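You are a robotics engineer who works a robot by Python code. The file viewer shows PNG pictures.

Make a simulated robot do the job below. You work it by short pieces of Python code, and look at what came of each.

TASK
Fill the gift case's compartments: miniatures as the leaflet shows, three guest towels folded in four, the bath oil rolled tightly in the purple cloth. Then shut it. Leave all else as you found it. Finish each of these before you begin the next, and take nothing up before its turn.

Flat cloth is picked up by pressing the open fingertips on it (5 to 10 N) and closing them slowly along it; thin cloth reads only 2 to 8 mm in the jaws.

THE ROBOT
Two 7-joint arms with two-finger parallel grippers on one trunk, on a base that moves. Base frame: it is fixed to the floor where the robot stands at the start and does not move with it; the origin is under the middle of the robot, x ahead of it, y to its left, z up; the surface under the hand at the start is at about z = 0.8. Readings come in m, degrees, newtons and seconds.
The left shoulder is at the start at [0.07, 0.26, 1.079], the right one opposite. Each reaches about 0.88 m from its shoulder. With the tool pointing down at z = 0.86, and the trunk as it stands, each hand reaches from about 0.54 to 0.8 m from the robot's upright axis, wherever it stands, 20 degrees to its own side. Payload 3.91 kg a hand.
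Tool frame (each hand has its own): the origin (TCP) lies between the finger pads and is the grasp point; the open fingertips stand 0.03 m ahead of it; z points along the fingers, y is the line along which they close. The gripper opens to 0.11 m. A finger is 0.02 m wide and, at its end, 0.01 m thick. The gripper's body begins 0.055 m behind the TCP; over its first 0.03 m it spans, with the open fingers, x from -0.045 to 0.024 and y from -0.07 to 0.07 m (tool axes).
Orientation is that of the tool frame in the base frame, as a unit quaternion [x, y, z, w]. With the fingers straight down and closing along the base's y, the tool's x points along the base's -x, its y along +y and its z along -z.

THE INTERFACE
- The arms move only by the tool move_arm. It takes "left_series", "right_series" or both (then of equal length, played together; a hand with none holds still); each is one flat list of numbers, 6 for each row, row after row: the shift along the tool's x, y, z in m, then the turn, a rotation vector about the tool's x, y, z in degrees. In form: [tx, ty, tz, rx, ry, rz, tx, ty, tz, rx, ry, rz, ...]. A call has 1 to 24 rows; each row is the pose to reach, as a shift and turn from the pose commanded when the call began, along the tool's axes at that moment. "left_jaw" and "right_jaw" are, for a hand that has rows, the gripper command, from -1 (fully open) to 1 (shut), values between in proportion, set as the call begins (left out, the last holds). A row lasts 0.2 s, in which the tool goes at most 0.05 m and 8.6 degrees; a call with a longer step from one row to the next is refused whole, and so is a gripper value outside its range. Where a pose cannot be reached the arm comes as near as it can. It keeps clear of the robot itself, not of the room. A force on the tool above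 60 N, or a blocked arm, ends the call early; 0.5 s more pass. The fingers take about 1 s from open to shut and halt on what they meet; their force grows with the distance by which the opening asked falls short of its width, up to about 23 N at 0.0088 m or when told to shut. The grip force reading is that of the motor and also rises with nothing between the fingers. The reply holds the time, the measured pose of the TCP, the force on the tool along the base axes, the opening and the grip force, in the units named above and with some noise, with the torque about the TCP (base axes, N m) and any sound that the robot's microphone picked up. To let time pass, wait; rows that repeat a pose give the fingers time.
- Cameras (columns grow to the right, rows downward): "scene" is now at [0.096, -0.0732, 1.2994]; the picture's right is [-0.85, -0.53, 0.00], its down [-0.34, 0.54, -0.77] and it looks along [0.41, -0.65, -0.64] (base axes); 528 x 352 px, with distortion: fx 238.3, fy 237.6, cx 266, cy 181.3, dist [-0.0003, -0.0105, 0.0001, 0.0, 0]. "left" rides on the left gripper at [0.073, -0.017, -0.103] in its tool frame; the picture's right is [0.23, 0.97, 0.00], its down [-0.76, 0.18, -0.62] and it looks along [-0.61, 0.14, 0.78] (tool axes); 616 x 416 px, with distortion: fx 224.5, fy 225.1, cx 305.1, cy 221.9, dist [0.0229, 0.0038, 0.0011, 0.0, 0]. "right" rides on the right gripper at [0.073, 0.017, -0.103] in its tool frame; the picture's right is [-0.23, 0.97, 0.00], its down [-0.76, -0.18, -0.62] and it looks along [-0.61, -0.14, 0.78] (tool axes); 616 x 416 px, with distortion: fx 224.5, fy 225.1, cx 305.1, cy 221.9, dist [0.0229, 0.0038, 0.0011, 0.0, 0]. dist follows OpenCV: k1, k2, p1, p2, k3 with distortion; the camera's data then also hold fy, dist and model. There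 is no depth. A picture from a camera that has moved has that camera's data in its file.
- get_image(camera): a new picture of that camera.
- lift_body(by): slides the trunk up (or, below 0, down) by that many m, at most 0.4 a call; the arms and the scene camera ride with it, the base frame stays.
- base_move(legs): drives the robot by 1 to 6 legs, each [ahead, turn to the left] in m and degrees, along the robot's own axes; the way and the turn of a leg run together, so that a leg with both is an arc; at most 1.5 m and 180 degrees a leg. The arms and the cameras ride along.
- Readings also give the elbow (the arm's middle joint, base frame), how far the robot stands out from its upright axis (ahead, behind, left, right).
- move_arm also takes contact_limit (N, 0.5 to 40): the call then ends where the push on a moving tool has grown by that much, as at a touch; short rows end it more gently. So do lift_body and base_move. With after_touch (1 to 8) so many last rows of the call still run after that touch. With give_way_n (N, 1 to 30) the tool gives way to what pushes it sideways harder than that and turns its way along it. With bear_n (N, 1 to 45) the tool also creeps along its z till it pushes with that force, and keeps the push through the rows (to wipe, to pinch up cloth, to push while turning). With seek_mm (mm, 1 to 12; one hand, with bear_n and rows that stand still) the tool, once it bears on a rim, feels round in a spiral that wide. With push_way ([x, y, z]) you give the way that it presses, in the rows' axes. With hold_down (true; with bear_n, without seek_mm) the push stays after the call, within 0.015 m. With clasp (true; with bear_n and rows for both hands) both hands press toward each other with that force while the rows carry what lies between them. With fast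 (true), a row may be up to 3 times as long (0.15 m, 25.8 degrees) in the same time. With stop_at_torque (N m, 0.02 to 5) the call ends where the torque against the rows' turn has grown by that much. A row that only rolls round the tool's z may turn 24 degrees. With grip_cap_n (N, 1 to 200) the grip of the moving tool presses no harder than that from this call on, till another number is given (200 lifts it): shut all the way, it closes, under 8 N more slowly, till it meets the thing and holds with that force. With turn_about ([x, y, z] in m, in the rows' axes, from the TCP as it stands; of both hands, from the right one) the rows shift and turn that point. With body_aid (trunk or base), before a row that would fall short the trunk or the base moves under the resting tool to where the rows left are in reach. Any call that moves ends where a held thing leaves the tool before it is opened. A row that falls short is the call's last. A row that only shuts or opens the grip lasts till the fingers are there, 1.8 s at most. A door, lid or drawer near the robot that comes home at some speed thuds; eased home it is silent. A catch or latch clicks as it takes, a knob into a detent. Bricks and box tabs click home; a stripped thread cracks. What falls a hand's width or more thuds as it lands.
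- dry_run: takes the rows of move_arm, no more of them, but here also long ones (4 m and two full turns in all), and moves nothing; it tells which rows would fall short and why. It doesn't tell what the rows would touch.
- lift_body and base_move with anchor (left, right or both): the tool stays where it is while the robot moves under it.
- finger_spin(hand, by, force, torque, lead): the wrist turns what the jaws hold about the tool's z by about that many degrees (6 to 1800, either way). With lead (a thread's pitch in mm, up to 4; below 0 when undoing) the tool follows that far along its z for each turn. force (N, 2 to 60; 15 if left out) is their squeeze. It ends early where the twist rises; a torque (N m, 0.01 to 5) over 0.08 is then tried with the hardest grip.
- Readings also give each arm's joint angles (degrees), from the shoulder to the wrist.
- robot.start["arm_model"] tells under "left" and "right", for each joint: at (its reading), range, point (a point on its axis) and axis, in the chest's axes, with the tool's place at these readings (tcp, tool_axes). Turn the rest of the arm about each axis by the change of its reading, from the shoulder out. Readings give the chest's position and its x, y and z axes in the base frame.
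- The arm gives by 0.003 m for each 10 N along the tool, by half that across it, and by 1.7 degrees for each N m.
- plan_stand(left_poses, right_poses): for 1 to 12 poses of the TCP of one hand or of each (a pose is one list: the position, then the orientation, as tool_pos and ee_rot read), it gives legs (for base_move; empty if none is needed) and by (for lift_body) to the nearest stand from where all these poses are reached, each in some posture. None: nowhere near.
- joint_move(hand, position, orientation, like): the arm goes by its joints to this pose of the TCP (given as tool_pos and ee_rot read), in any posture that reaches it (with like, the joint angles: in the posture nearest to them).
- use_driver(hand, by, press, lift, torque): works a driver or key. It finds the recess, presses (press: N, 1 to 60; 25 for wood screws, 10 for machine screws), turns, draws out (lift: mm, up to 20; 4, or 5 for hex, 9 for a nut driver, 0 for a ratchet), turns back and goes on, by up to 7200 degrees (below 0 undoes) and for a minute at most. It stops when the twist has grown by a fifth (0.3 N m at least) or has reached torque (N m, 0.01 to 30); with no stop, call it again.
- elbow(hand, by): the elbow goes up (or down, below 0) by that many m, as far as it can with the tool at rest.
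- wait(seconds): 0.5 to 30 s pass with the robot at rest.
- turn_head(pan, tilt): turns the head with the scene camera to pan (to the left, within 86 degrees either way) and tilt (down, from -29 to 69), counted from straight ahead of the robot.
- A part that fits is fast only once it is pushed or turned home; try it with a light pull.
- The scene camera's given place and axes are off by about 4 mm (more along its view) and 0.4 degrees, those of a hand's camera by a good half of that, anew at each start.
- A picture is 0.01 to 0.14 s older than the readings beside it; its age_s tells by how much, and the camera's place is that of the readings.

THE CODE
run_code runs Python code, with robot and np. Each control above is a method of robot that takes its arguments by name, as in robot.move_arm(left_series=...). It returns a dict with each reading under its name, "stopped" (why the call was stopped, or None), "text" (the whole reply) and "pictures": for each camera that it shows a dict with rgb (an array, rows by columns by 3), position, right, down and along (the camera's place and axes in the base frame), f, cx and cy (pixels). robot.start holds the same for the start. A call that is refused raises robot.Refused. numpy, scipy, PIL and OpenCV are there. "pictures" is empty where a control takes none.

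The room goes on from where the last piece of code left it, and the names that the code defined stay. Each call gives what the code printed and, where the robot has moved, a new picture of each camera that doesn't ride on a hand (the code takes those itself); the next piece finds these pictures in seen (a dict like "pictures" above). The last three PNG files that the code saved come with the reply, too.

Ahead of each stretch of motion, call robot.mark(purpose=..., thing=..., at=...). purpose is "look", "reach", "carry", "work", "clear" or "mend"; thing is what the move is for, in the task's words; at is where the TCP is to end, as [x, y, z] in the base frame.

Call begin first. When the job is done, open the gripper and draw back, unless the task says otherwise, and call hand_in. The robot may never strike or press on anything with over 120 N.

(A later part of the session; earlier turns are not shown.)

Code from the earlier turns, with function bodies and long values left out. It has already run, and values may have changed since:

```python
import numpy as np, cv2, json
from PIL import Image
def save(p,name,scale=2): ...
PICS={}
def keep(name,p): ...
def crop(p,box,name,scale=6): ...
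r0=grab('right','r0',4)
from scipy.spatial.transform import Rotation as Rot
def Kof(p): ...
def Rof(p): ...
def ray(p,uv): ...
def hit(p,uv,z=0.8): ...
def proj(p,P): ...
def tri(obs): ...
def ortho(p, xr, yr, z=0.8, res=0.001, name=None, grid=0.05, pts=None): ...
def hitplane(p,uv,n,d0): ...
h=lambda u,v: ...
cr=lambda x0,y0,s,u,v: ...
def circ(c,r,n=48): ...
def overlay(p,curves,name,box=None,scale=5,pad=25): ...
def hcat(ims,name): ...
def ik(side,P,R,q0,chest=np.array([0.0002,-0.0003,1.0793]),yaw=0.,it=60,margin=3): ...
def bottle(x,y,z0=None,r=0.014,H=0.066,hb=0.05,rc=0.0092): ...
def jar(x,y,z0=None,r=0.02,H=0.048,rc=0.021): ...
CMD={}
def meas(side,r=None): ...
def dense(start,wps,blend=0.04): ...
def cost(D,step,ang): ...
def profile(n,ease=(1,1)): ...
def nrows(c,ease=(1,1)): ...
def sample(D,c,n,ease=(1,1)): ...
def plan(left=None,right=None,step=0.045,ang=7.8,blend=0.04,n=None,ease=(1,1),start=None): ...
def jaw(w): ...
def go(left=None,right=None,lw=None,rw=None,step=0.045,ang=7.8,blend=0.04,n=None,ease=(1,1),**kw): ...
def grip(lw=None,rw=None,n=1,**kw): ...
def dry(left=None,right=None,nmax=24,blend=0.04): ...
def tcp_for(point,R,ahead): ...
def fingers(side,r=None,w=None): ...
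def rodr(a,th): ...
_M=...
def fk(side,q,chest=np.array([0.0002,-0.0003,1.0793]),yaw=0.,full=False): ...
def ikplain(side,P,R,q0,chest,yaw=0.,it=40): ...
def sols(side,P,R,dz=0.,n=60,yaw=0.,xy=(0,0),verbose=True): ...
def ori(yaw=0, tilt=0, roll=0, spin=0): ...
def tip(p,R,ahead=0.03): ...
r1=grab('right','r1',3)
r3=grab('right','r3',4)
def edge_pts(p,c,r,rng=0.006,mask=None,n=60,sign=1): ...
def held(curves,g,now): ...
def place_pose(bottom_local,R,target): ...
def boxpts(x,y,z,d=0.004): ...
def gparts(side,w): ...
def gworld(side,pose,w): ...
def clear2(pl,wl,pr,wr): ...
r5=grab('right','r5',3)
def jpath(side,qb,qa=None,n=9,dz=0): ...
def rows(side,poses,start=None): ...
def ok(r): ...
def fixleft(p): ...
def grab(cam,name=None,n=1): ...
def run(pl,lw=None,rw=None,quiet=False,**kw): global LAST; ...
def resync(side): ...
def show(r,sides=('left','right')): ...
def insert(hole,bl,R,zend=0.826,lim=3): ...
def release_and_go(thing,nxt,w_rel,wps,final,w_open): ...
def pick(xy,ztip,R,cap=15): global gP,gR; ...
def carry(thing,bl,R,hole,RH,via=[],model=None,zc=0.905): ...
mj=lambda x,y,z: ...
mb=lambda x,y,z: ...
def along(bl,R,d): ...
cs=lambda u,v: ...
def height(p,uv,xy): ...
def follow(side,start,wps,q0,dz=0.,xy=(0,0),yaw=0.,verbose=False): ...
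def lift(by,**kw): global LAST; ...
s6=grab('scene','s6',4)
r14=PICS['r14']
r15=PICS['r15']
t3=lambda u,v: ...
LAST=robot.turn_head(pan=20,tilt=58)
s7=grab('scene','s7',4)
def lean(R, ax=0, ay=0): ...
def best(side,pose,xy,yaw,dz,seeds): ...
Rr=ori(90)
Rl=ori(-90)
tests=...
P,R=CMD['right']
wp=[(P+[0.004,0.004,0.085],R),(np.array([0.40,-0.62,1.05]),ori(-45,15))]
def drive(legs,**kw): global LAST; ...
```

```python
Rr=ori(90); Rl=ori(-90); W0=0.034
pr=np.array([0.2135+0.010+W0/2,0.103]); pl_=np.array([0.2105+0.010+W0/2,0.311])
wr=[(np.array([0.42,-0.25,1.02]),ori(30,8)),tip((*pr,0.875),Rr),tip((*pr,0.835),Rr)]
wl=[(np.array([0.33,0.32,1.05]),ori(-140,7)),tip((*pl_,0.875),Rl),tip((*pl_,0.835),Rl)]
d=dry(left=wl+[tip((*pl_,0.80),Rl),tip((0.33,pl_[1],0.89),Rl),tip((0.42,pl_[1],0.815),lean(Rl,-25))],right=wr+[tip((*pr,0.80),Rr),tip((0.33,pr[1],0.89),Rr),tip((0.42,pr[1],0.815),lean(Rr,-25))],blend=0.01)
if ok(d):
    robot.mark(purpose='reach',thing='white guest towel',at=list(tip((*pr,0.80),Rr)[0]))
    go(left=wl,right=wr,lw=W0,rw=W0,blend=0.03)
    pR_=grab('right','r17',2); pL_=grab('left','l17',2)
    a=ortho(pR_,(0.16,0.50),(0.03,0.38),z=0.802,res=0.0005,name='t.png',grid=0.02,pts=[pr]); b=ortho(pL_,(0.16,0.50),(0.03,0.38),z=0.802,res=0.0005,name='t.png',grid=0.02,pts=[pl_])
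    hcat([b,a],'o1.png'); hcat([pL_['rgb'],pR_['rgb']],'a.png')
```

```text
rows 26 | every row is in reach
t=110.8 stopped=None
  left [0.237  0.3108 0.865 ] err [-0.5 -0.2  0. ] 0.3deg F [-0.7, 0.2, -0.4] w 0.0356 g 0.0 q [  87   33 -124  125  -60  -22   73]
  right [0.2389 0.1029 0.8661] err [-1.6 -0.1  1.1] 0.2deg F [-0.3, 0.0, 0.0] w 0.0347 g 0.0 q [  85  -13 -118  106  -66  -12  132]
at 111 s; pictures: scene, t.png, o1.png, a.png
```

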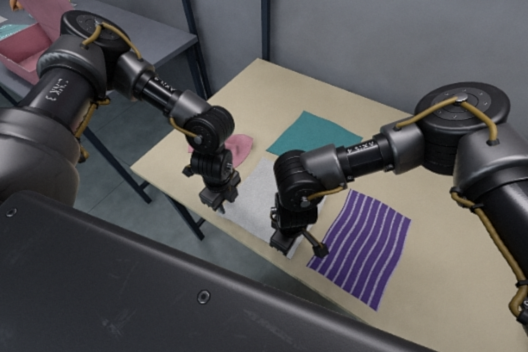

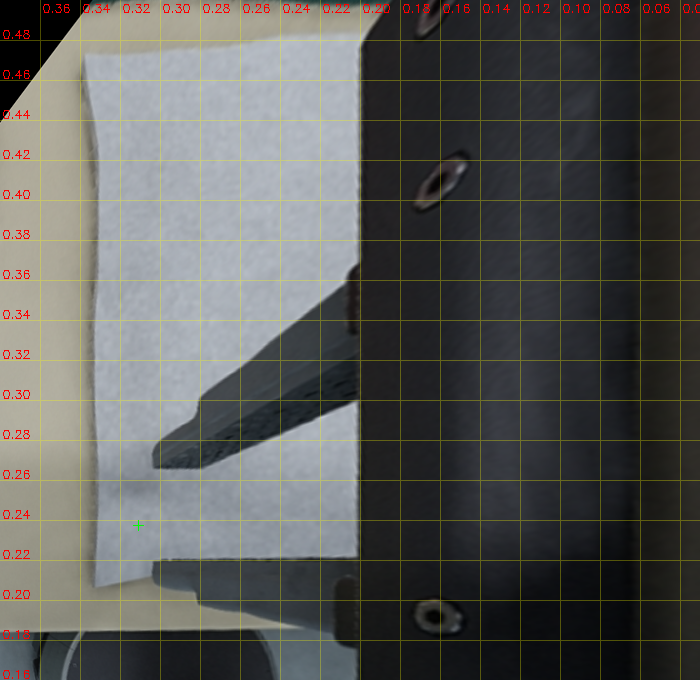

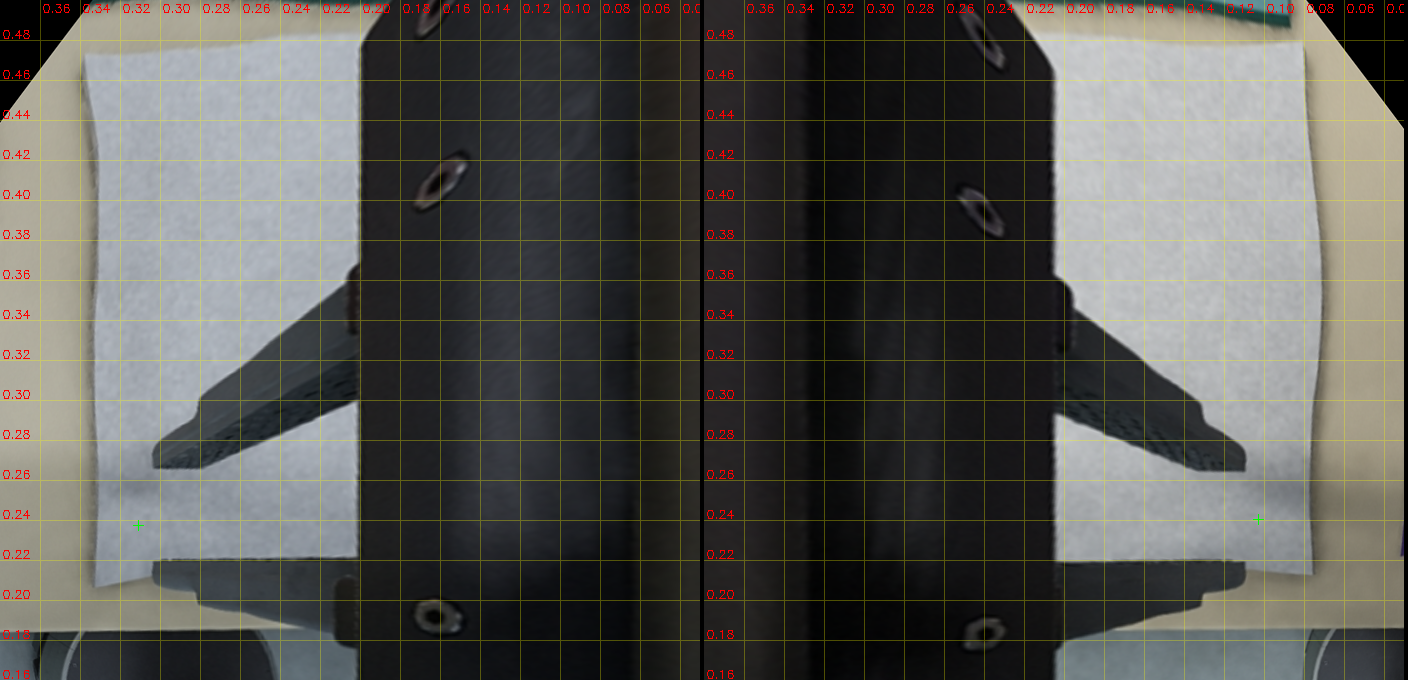

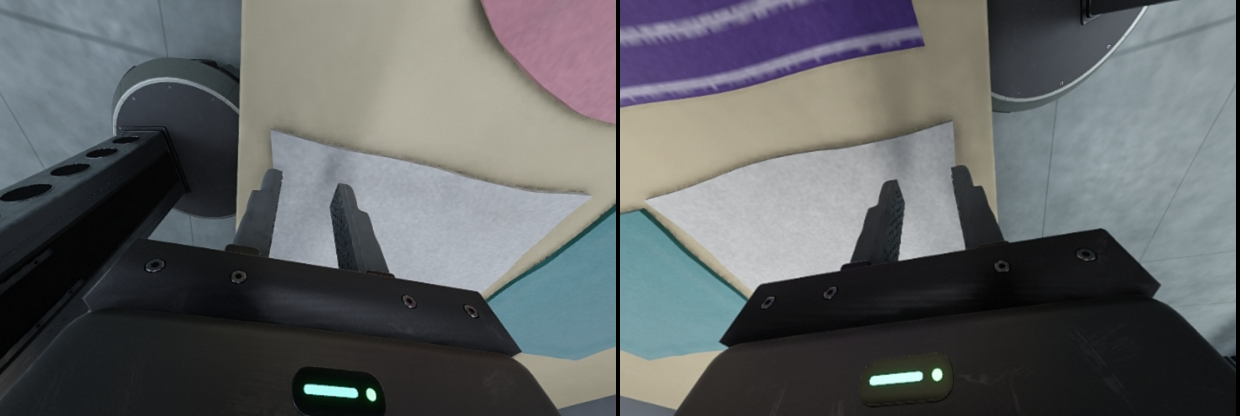

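```python
def press(sides,f=7,n=3):
    return run({s:[CMD[s]]*n for s in sides},bear_n=f)
def both_pics(name,box=(180,90,440,290),scale=3,sides=('left','right')):
    ims=[]; out={}
    for s in sides:
        p=grab(s,None,2); out[s]=p; im=Image.fromarray(p['rgb']).crop(box); ims.append(np.array(im.resize((im.width*scale,im.height*scale),Image.BICUBIC)))
    hcat(ims,name); return out
go(left=[tip((*pl_,0.807),Rl)],right=[tip((pr[0]+0.001,pr[1],0.806),Rr)],step=0.015,quiet=True)
robot.mark(purpose='work',thing='white guest towel',at=list(tip((*pr,0.80),Rr)[0]))
press(('left','right'))
both_pics('a.png')
run({s:[CMD[s]]*8 for s in('left','right')},lw=0,rw=0,bear_n=7,grip_cap_n=7.5)
both_pics('b.png')
```

```text
t=113.1 stopped=None
  left [0.2367 0.3112 0.8337] err [0. 0. 0.] 0.4deg F [-0.2, 0.7, 6.1] w 0.033 g 0.6 q [  83   33 -125  120  -58  -24   69]
  right [0.2396 0.1035 0.8334] err [0. 0. 0.] 0.3deg F [0.3, -0.2, 6.8] w 0.0333 g 0.0 q [  80  -13 -119  102  -65  -15  127]
t=117.2 stopped=None
  left [0.2364 0.3102 0.8338] err [0. 0. 0.] 0.4deg F [-1.8, -0.4, 7.5] w 0.0125 g 6.3 q [  83   33 -124  120  -58  -24   69]
  right [0.2393 0.1035 0.8336] err [0. 0. 0.] 0.2deg F [0.0, 1.3, 7.3] w 0.0125 g 6.6 q [  80  -13 -119  102  -66  -15  127]
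at 117 s; pictures: scene, a.png, b.png
```

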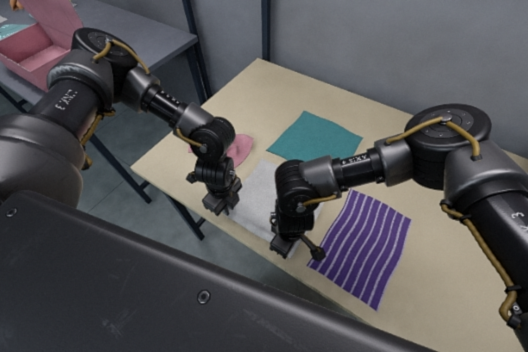

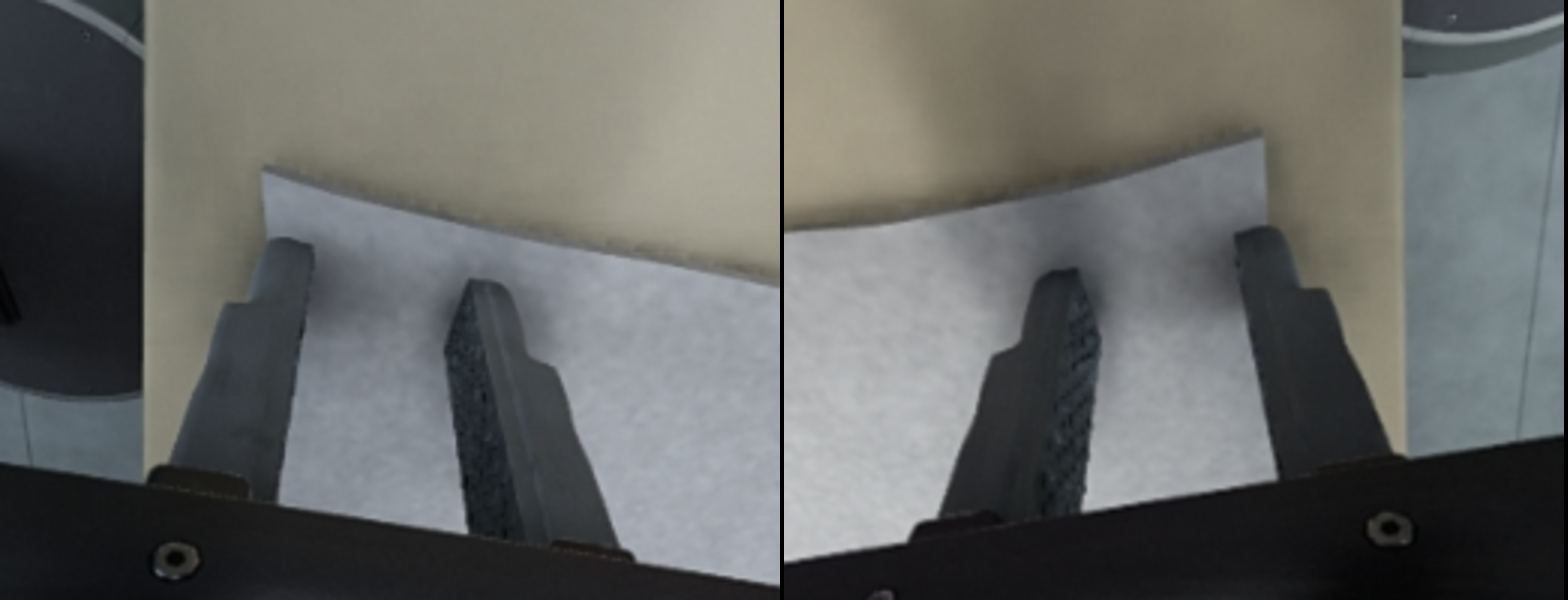

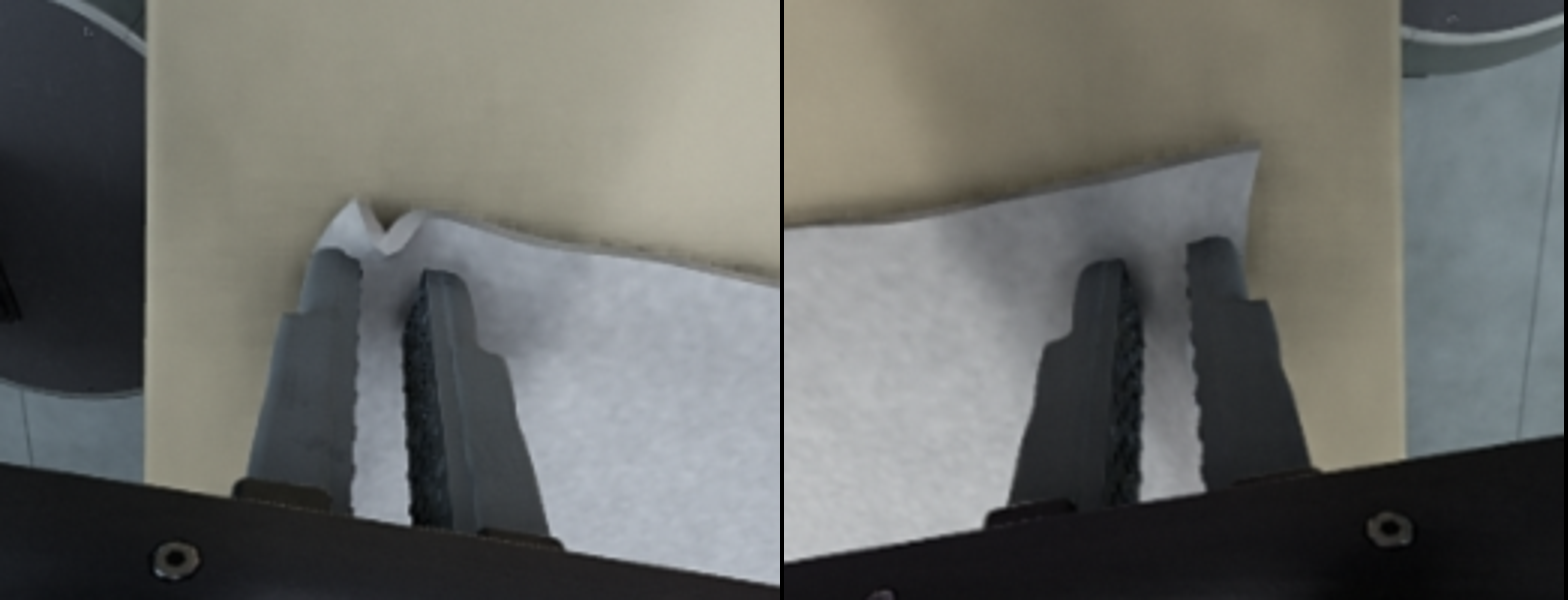

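```python
run({s:[CMD[s]]*5 for s in('left','right')},lw=0,rw=0,bear_n=7,grip_cap_n=22)
both_pics('b.png',box=(230,110,390,230),scale=5)
```

```text
t=118.5 stopped=None
  left [0.2367 0.3102 0.8338] err [0. 0. 0.] 0.2deg F [-0.6, -2.0, 7.4] w 0.0086 g 20.2 q [  83   33 -124  120  -58  -24   69]
  right [0.2397 0.1036 0.834 ] err [0. 0. 0.] 0.4deg F [-0.9, 0.9, 5.1] w 0.0046 g 14.3 q [  80  -13 -119  102  -65  -15  127]
at 119 s; pictures: scene, b.png
```

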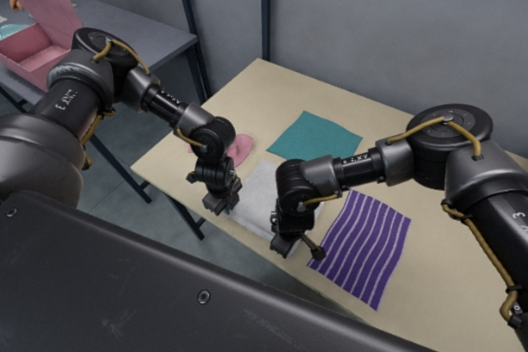

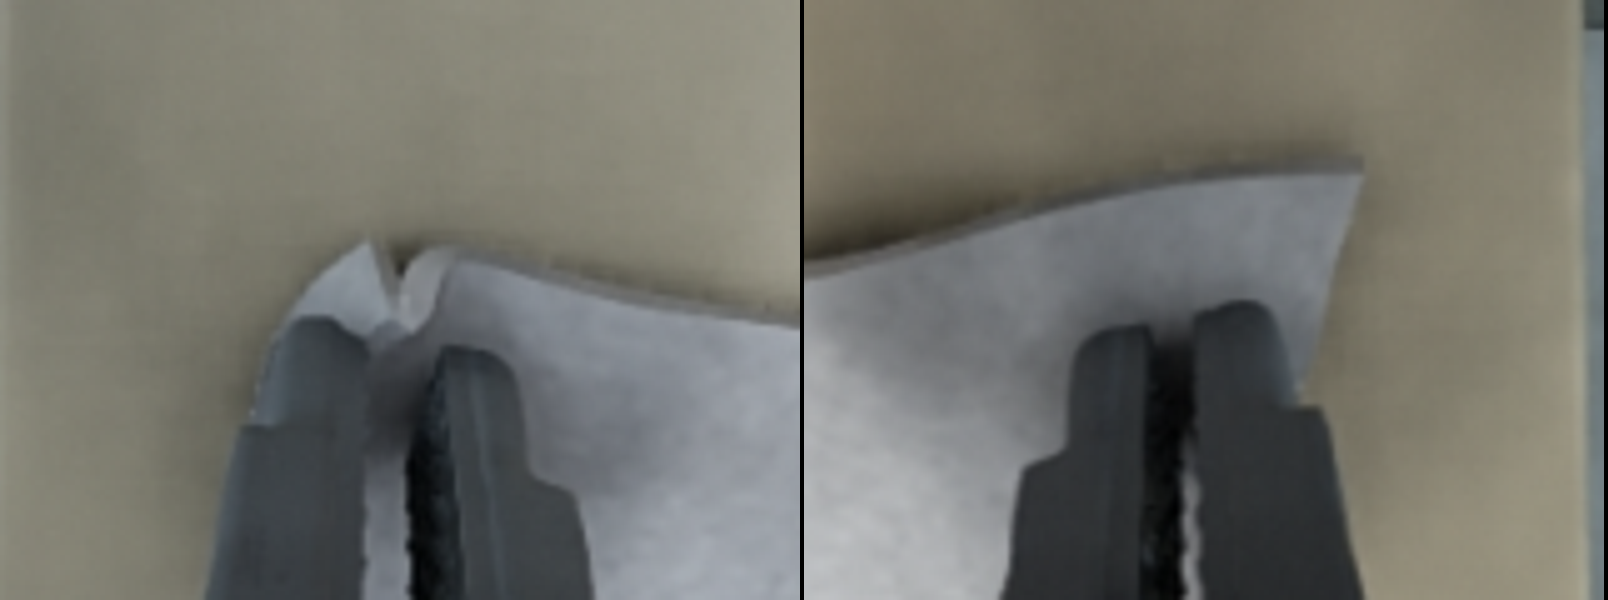

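```python
xl,yl=CMD['left'][0][:2]; xr,yr=CMD['right'][0][:2]
robot.mark(purpose='work',thing='white guest towel',at=[0.44,float(yr),0.84])
go(left=[tip((xl+0.004,yl,0.825),Rl),tip((xl+0.016,yl,0.85),Rl)],right=[tip((xr+0.004,yr,0.825),Rr),tip((xr+0.016,yr,0.85),Rr)],step=0.015,blend=0.01)
both_pics('b.png',box=(100,40,520,300),scale=2)
```

```text
t=119.9 stopped=None
  left [0.2528 0.3106 0.8773] err [ 0.1  0.4 -2.7] 0.3deg F [-0.5, -3.1, 0.0] w 0.0083 g 19.7 q [  89   33 -122  123  -62  -18   73]
  right [0.2562 0.1036 0.8777] err [ 0.5  0.  -2.3] 0.4deg F [-0.2, 2.7, -0.7] w 0.0043 g 14.1 q [  85  -11 -114  106  -68  -10  128]
at 120 s; pictures: scene, b.png
```

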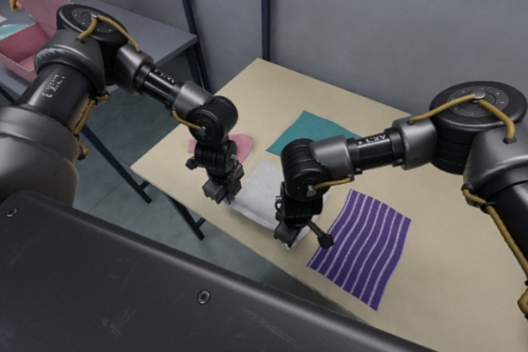

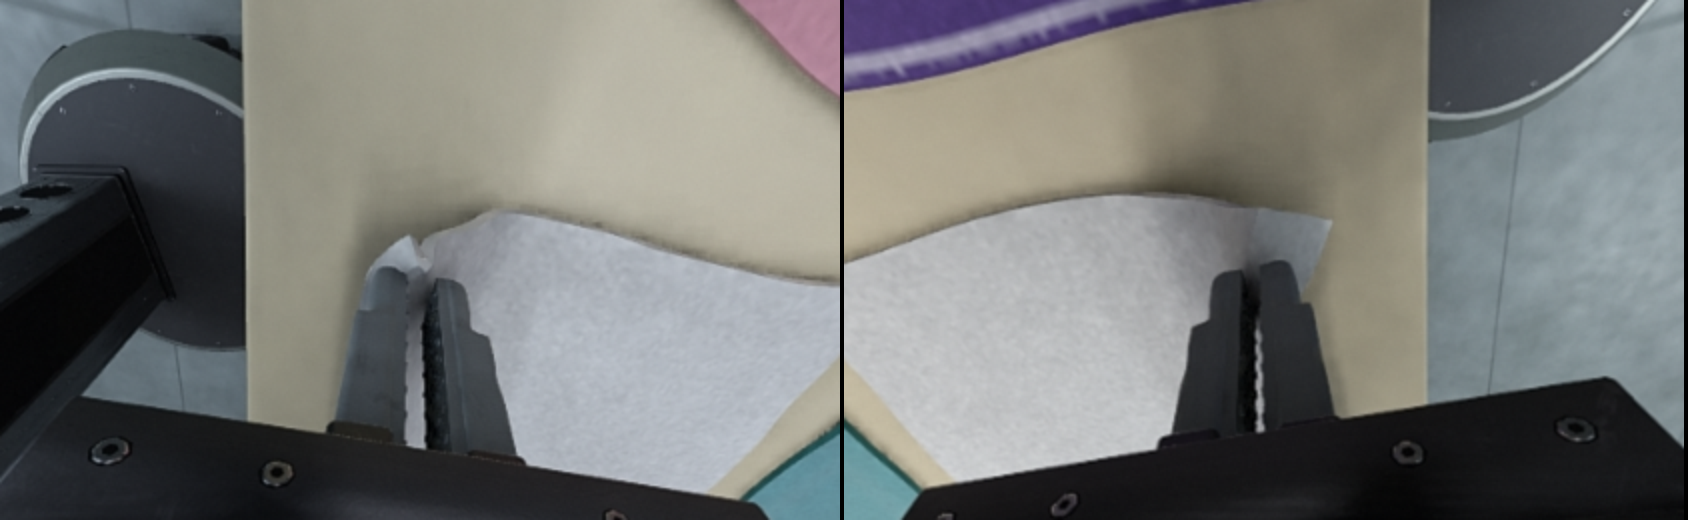

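```python
resync('left'); resync('right')
yl2=yl-0.002; yr2=yr+0.002
def arc(y,R,pts): return [tip((x,y,z),lean(R,a)) for x,z,a in pts]
A1=[(0.30,0.885,-5),(0.36,0.885,-14),(0.41,0.86,-22)]
for a in (-35,-28,-22):
    dry(left=arc(yl2,Rl,A1+[(0.445,0.825,a)]),right=arc(yr2,Rr,A1+[(0.45,0.825,a)]))
go(left=arc(yl2,Rl,A1),right=arc(yr2,Rr,A1),step=0.02)
pp=both_pics('b.png',box=(100,40,520,300),scale=2)
s=grab('scene',None,3); crop(s,(190,120,370,270),'a.png',6)
```

```text
rows 8 | left hand would fall short: row 6, 7, 8 (row 6: joint 3 at its end (1 is at the shoulder); short by 0.004 m and 1.0 degrees; another posture of the arm reaches the last pose; with body_aid the robot looks for a place from which the rows are in reach)
right hand would fall short: row 7, 8 (row 7: joint 3 at its end (1 is at the shoulder); short by 0.009 m and 2.0 degrees; another posture of the arm reaches the last pose; with body_aid the robot looks for a place from which the rows are in reach)
rows 7 | left hand would fall short: row 6, 7 (row 6: joint 3 at its end (1 is at the shoulder); short by 0.009 m and 1.0 degrees; another posture of the arm reaches the last pose; with body_aid the robot looks for a place from which the rows are in reach)
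right hand would fall short: row 7 (row 7: joint 3 at its end (1 is at the shoulder); short by 0.005 m and 0.0 degrees; the last pose is in reach with the trunk moved by -0.05 m; with body_aid the robot looks for a place from which the rows are in reach)
rows 7 | left hand would fall short: row 7 (row 7: joint 3 at its end (1 is at the shoulder); short by 0.004 m and 0.0 degrees; another posture of the arm reaches the last pose; with body_aid the robot looks for a place from which the rows are in reach)
t=122.8 stopped=None
  left [0.421  0.3084 0.8875] err [-0.2  0.2 -0.3] 0.2deg F [-0.3, -0.9, 0.0] w 0.0083 g 18.8 q [  89    5 -130   57  -73   34   37]
  right [0.4209 0.105  0.888 ] err [-0.3 -0.6  0.2] 0.5deg F [-0.1, 1.2, -0.7] w 0.003 g 23.2 q [  87   -7 -120   60  -65   33   83]
at 123 s; pictures: scene, b.png, a.png
```

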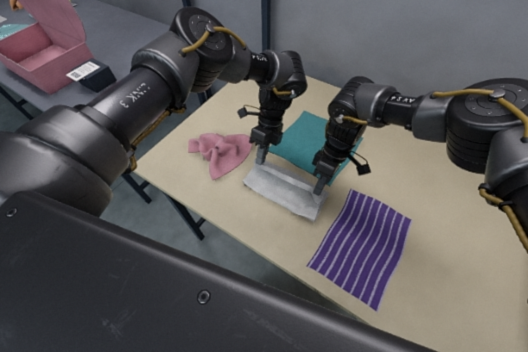

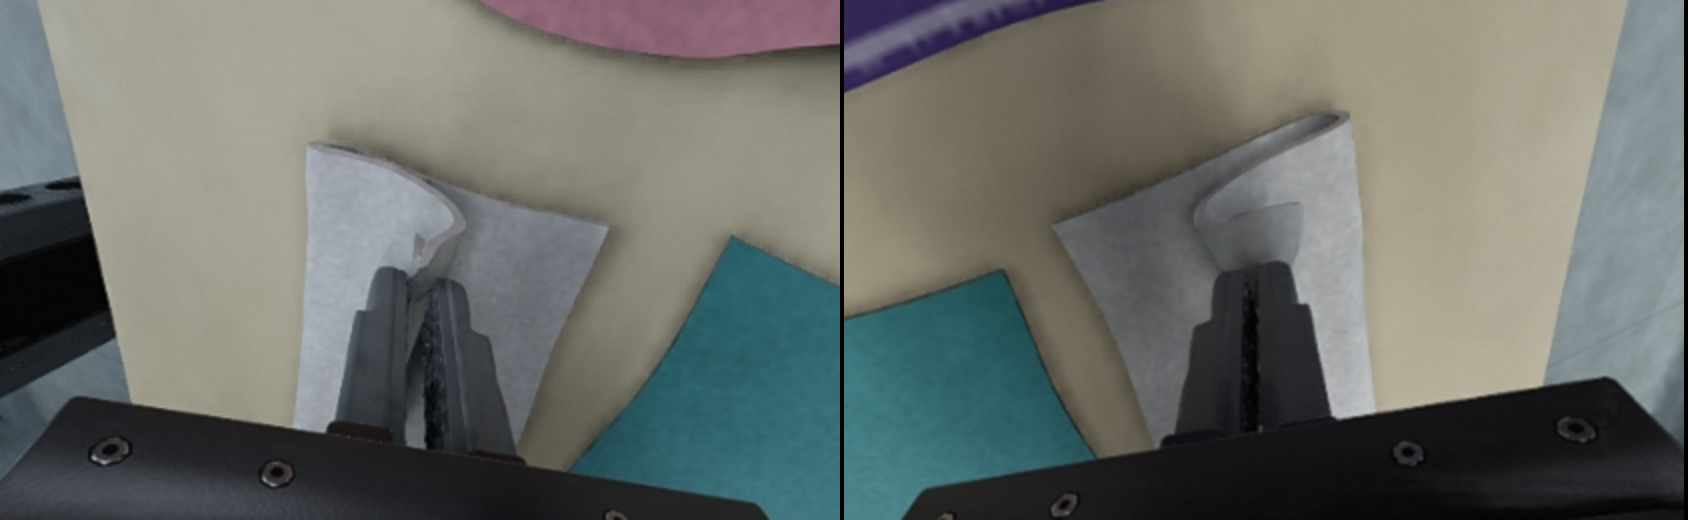

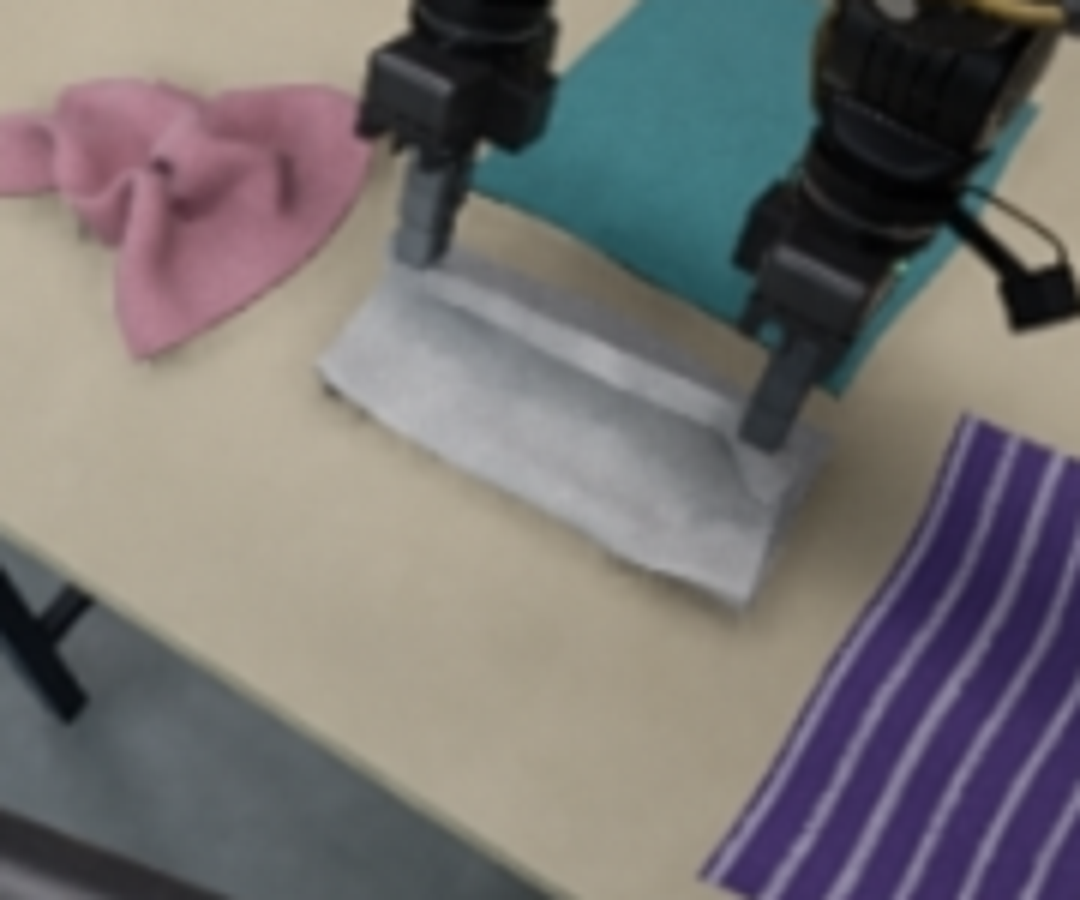

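```python
def px(u,v,box=(100,40,520,300),scale=2,second=False):
    if second: u=u-((box[2]-box[0])*scale+4)
    return (box[0]+u/scale-.5,box[1]+v/scale-.5)
print('L fold',hit(pp['left'],px(307,146),0.808),'L far corner',hit(pp['left'],px(608,228),0.803))
print('R fold',hit(pp['right'],px(1350,116,second=True),0.808),'R far corner',hit(pp['right'],px(1054,224,second=True),0.803))
a=ortho(pp['right'],(0.26,0.52),(0.03,0.38),z=0.805,res=0.0005,name='t.png',grid=0.02); b=ortho(pp['left'],(0.26,0.52),(0.03,0.38),z=0.805,res=0.0005,name='t.png',grid=0.02)
hcat([b,a],'t.png')
```

```text
L fold [0.3353 0.327  0.808 ] L far corner [0.4617 0.3356 0.803 ]
R fold [0.339 0.075 0.808] R far corner [0.4636 0.0772 0.803 ]
at 123 s; pictures: t.png
```

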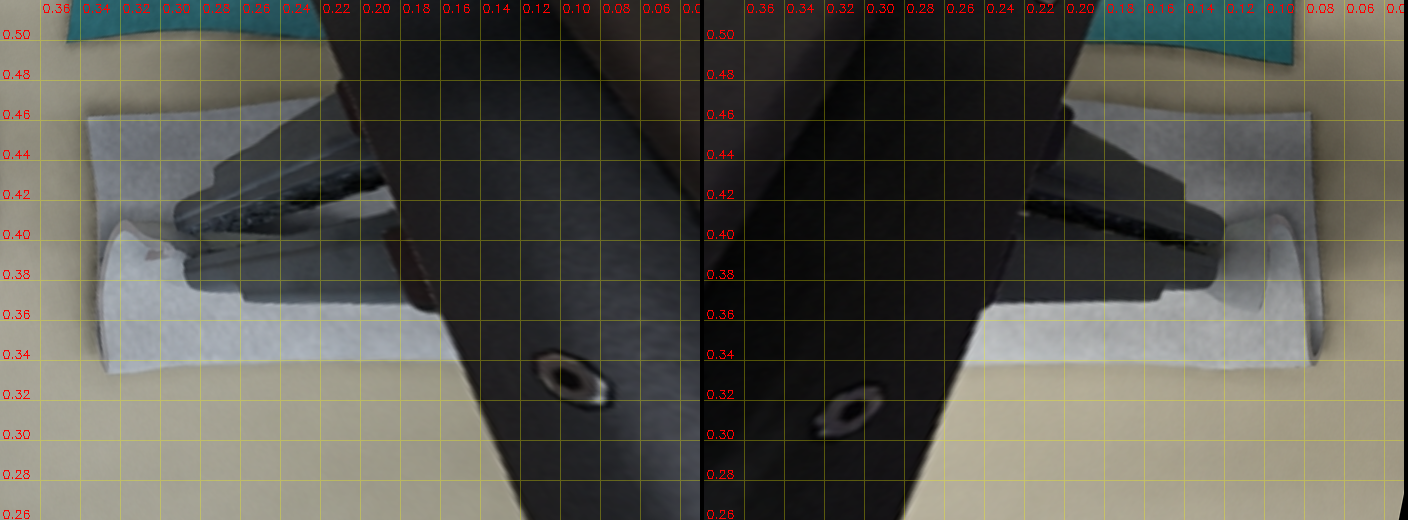

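```python
for a in (-32,-28,-24):
    wl=arc(yl2,Rl,[(0.419,0.838,a)]); wr=arc(yr2,Rr,[(0.420,0.838,a)])
    if ok(dry(left=wl,right=wr)): break
go(left=wl,right=wr,step=0.012)
robot.mark(purpose='clear',thing='white guest towel',at=[0.45,float(yr2),0.90])
grip(lw=0.03,rw=0.03)
pp=both_pics('b.png',box=(100,40,520,300),scale=2)
s=grab('scene',None,3); crop(s,(190,120,370,270),'a.png',6)
```

```text
rows 2 | left hand would fall short: row 2 (row 2: joint 3 at its end (1 is at the shoulder); short by 0.012 m and 4.0 degrees; another posture of the arm reaches the last pose; with body_aid the robot looks for a place from which the rows are in reach)
rows 1 | left hand would fall short: row 1 (row 1: joint 3 at its end (1 is at the shoulder); short by 0.005 m and 1.0 degrees; another posture of the arm reaches the last pose; with body_aid the robot looks for a place from which the rows are in reach)
rows 1 | every row is in reach
t=124.1 stopped=None
  left [0.4316 0.3087 0.8657] err [0.4 0.5 0.3] 0.4deg F [-0.6, -1.1, 0.1] w 0.0083 g 19.5 q [  85   -1 -138   43  -72   44   31]
  right [0.432  0.1044 0.8654] err [-0.2 -1.2 -0. ] 0.4deg F [-0.4, 1.1, -0.4] w 0.003 g 23.0 q [  84  -11 -126   50  -64   40   78]
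t=124.8 stopped=None
  left [0.4315 0.3089 0.8654] err [ 0.3  0.7 -0. ] 0.3deg F [-0.8, -0.4, 0.1] w 0.03 g 0.0 q [  85   -1 -138   44  -72   43   31]
  right [0.4323 0.1048 0.8655] err [ 0.1 -0.8  0.1] 0.4deg F [-0.3, 0.1, -0.3] w 0.03 g 0.0 q [  84  -11 -126   50  -64   40   78]
at 125 s; pictures: scene, b.png, a.png
```

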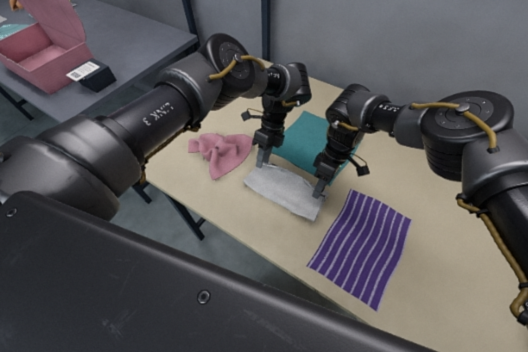

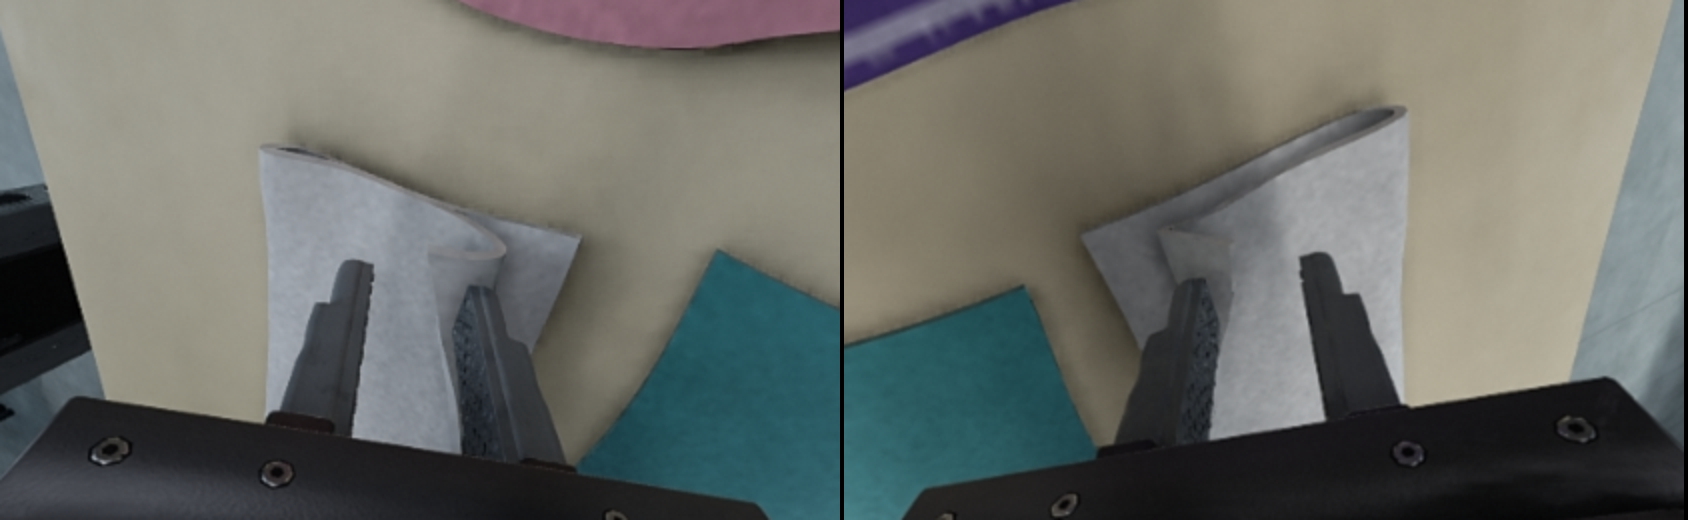

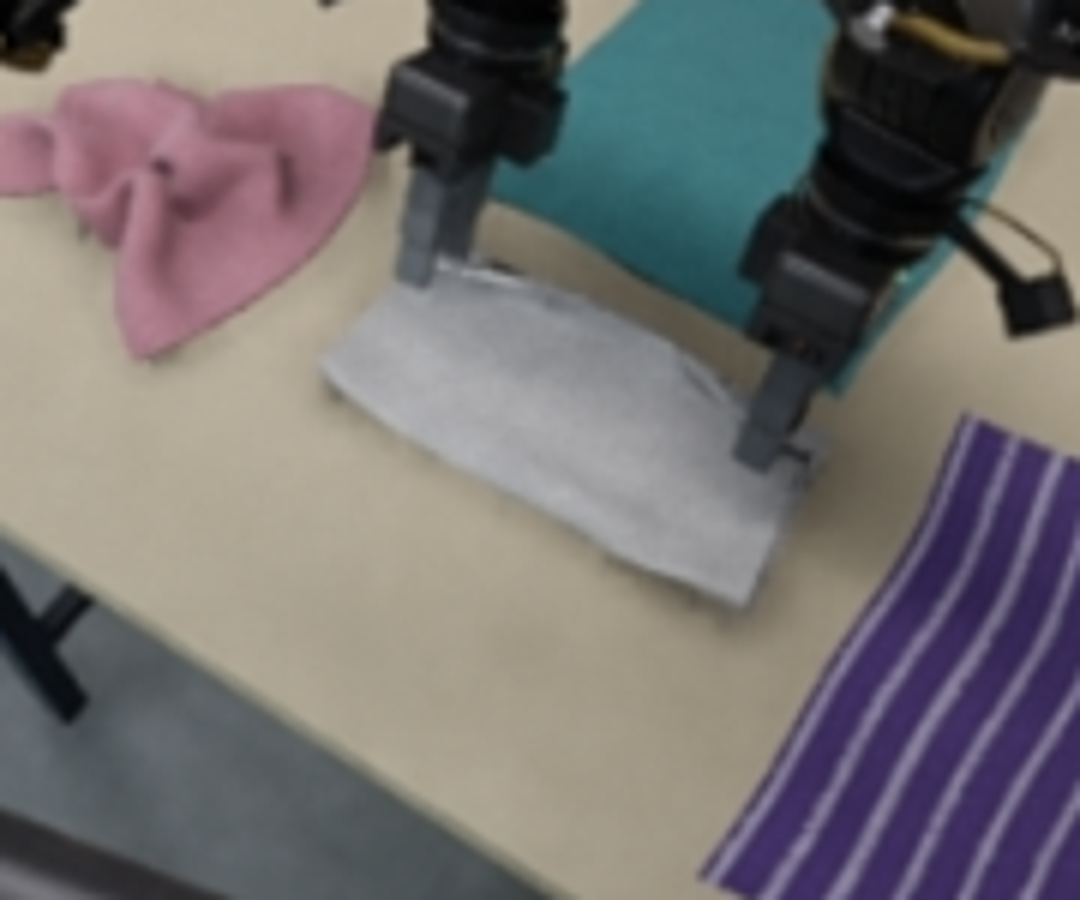

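```python
wl=arc(yl2,Rl,[(0.447,0.842,-14),(0.465,0.875,-5)]); wr=arc(yr2,Rr,[(0.447,0.842,-14),(0.465,0.875,-5)])
wl+=[(np.array([0.44,0.45,1.0]),ori(-90))]
Rm_=ori(180)
wr+=[tip((0.41,0.19,0.885),ori(165)),tip((0.40,0.205,0.865),Rm_)]
if ok(dry(left=wl,right=wr,blend=0.015)):
    go(left=wl[:2],right=wr[:2],step=0.02,blend=0.012,ease=(1,0),quiet=True)
    robot.mark(purpose='reach',thing='white guest towel',at=[0.40,0.205,0.837])
    go(left=wl[2:],right=wr[2:],rw=0.05,blend=0.03,ease=(0,1))
    p=grab('right','r18',3); s=grab('scene',None,3)
    a=ortho(p,(0.28,0.52),(0.03,0.38),z=0.807,res=0.0004,name='t.png',grid=0.02); save(p,'b.png'); crop(s,(190,120,370,270),'a.png',6)
```

```text
rows 16 | every row is in reach
t=129.3 stopped=None
  left [0.44   0.4505 1.0001] err [0.  0.5 0.1] 0.2deg F [-0.2, 0.0, -0.3] w 0.03 g 0.0 q [ 105   32 -124   80  -66   17   35]
  right [0.3996 0.2048 0.8951] err [-0.4 -0.2  0.1] 0.4deg F [0.0, -0.1, -0.3] w 0.0498 g 0.1 q [  89  -21 -119   60  -64   13    8]
at 129 s; pictures: scene, t.png, b.png, a.png
```

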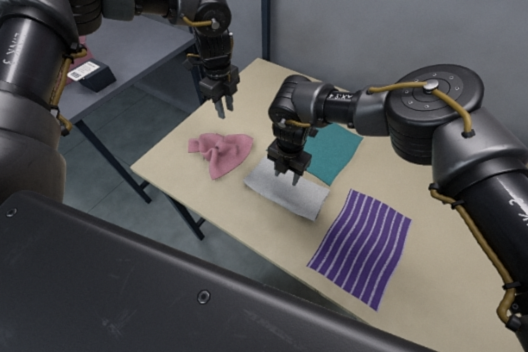

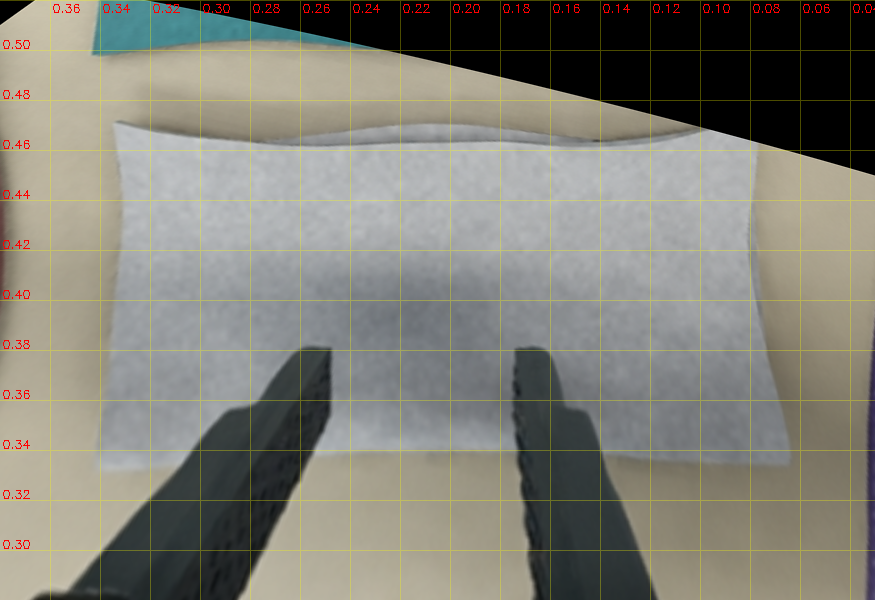

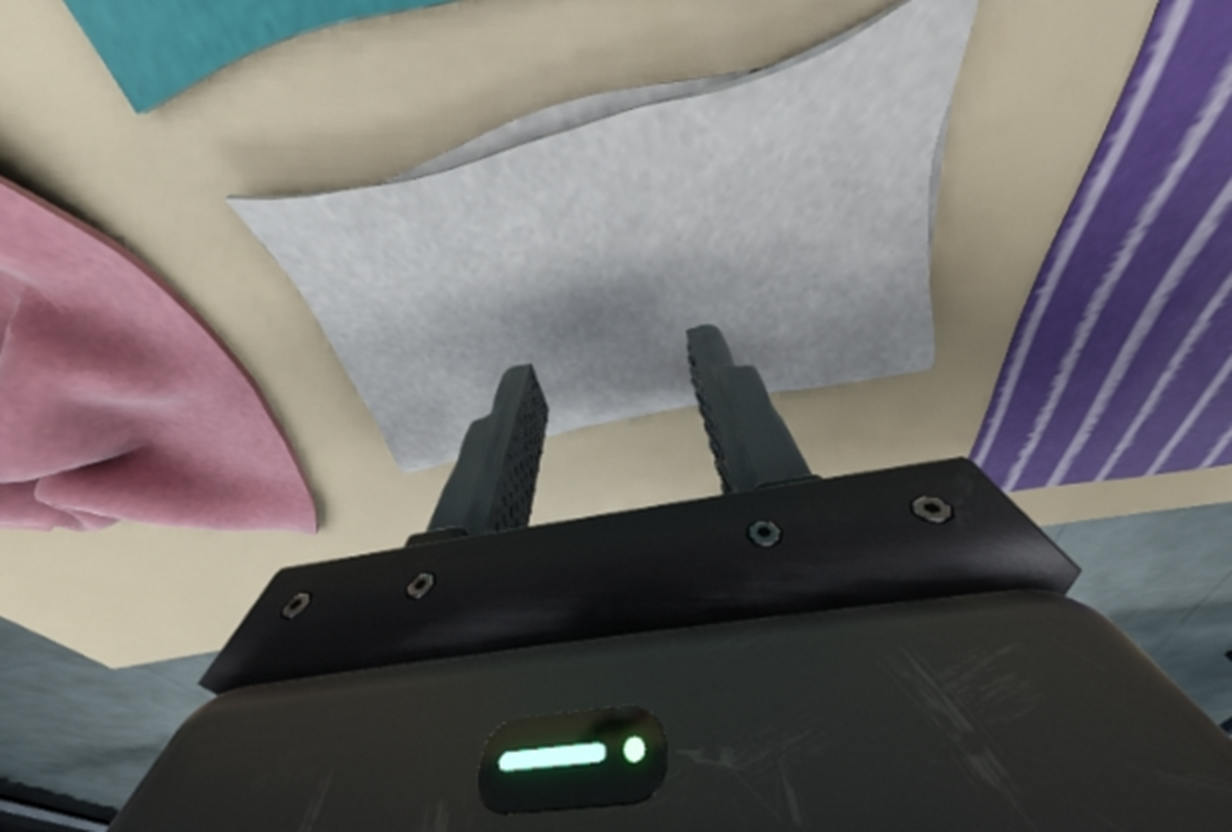

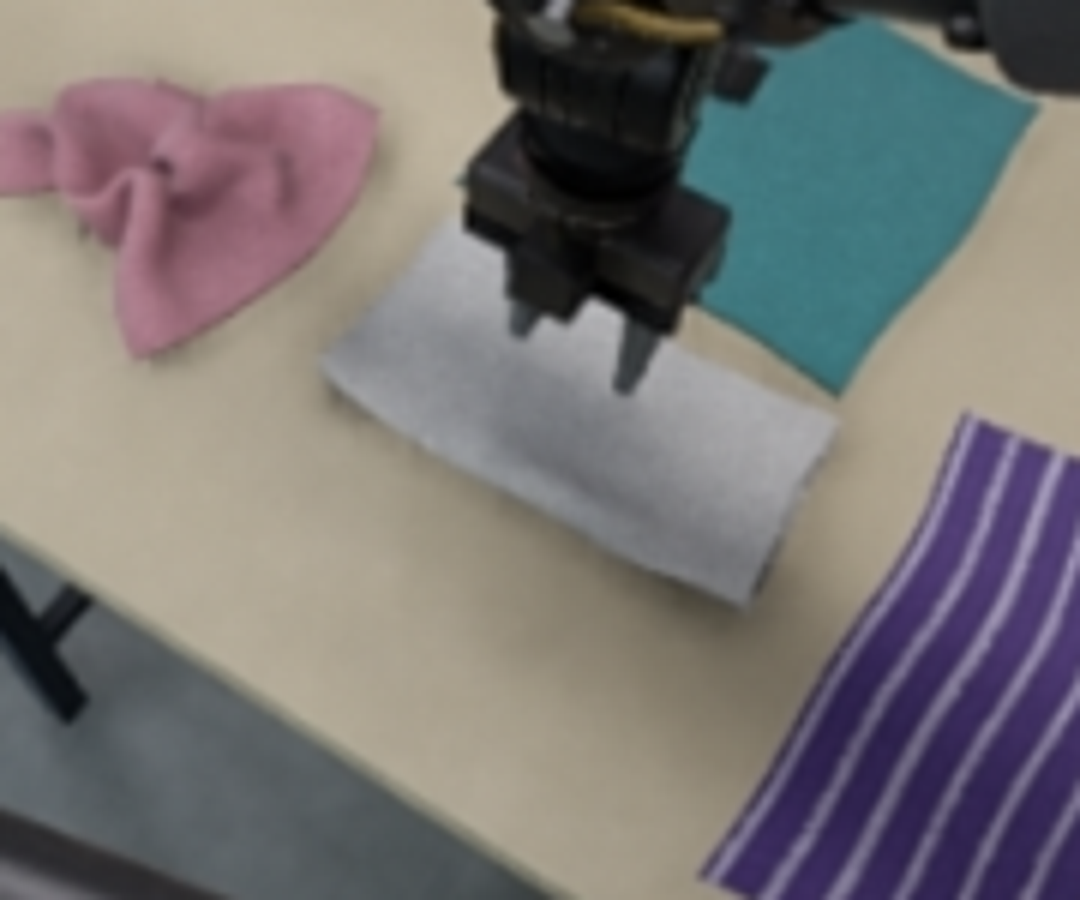

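```python
C=np.array([0.402,0.2055])
go(right=[tip((*C,0.811),Rm_)],rw=0.044,step=0.02,quiet=True)
robot.mark(purpose='work',thing='white guest towel',at=list(tip((*C,0.806),Rm_)[0]))
press(('right',),f=9)
p0=grab('right',None,2)
run({'right':[CMD['right']]*9},rw=0,bear_n=9,grip_cap_n=25)
p1=grab('right',None,2); s=grab('scene',None,3)
crop(p0,(60,0,560,260),'a.png',3); crop(p1,(60,0,560,260),'b.png',3); crop(s,(190,120,370,270),'c.png',6)
```

```text
t=131.5 stopped=None
  right [0.4021 0.2047 0.8367] err [0. 0. 0.] 0.4deg F [-0.2, -0.6, 6.3] w 0.0439 g 0.0 q [  80  -23 -122   49  -63   10    1]
t=134.5 stopped=None
  right [0.4029 0.2045 0.8378] err [0. 0. 0.] 0.6deg F [1.5, -0.1, 9.6] w 0.0092 g 23.3 q [  80  -23 -121   50  -62   10    1]
at 135 s; pictures: scene, a.png, b.png, c.png
```

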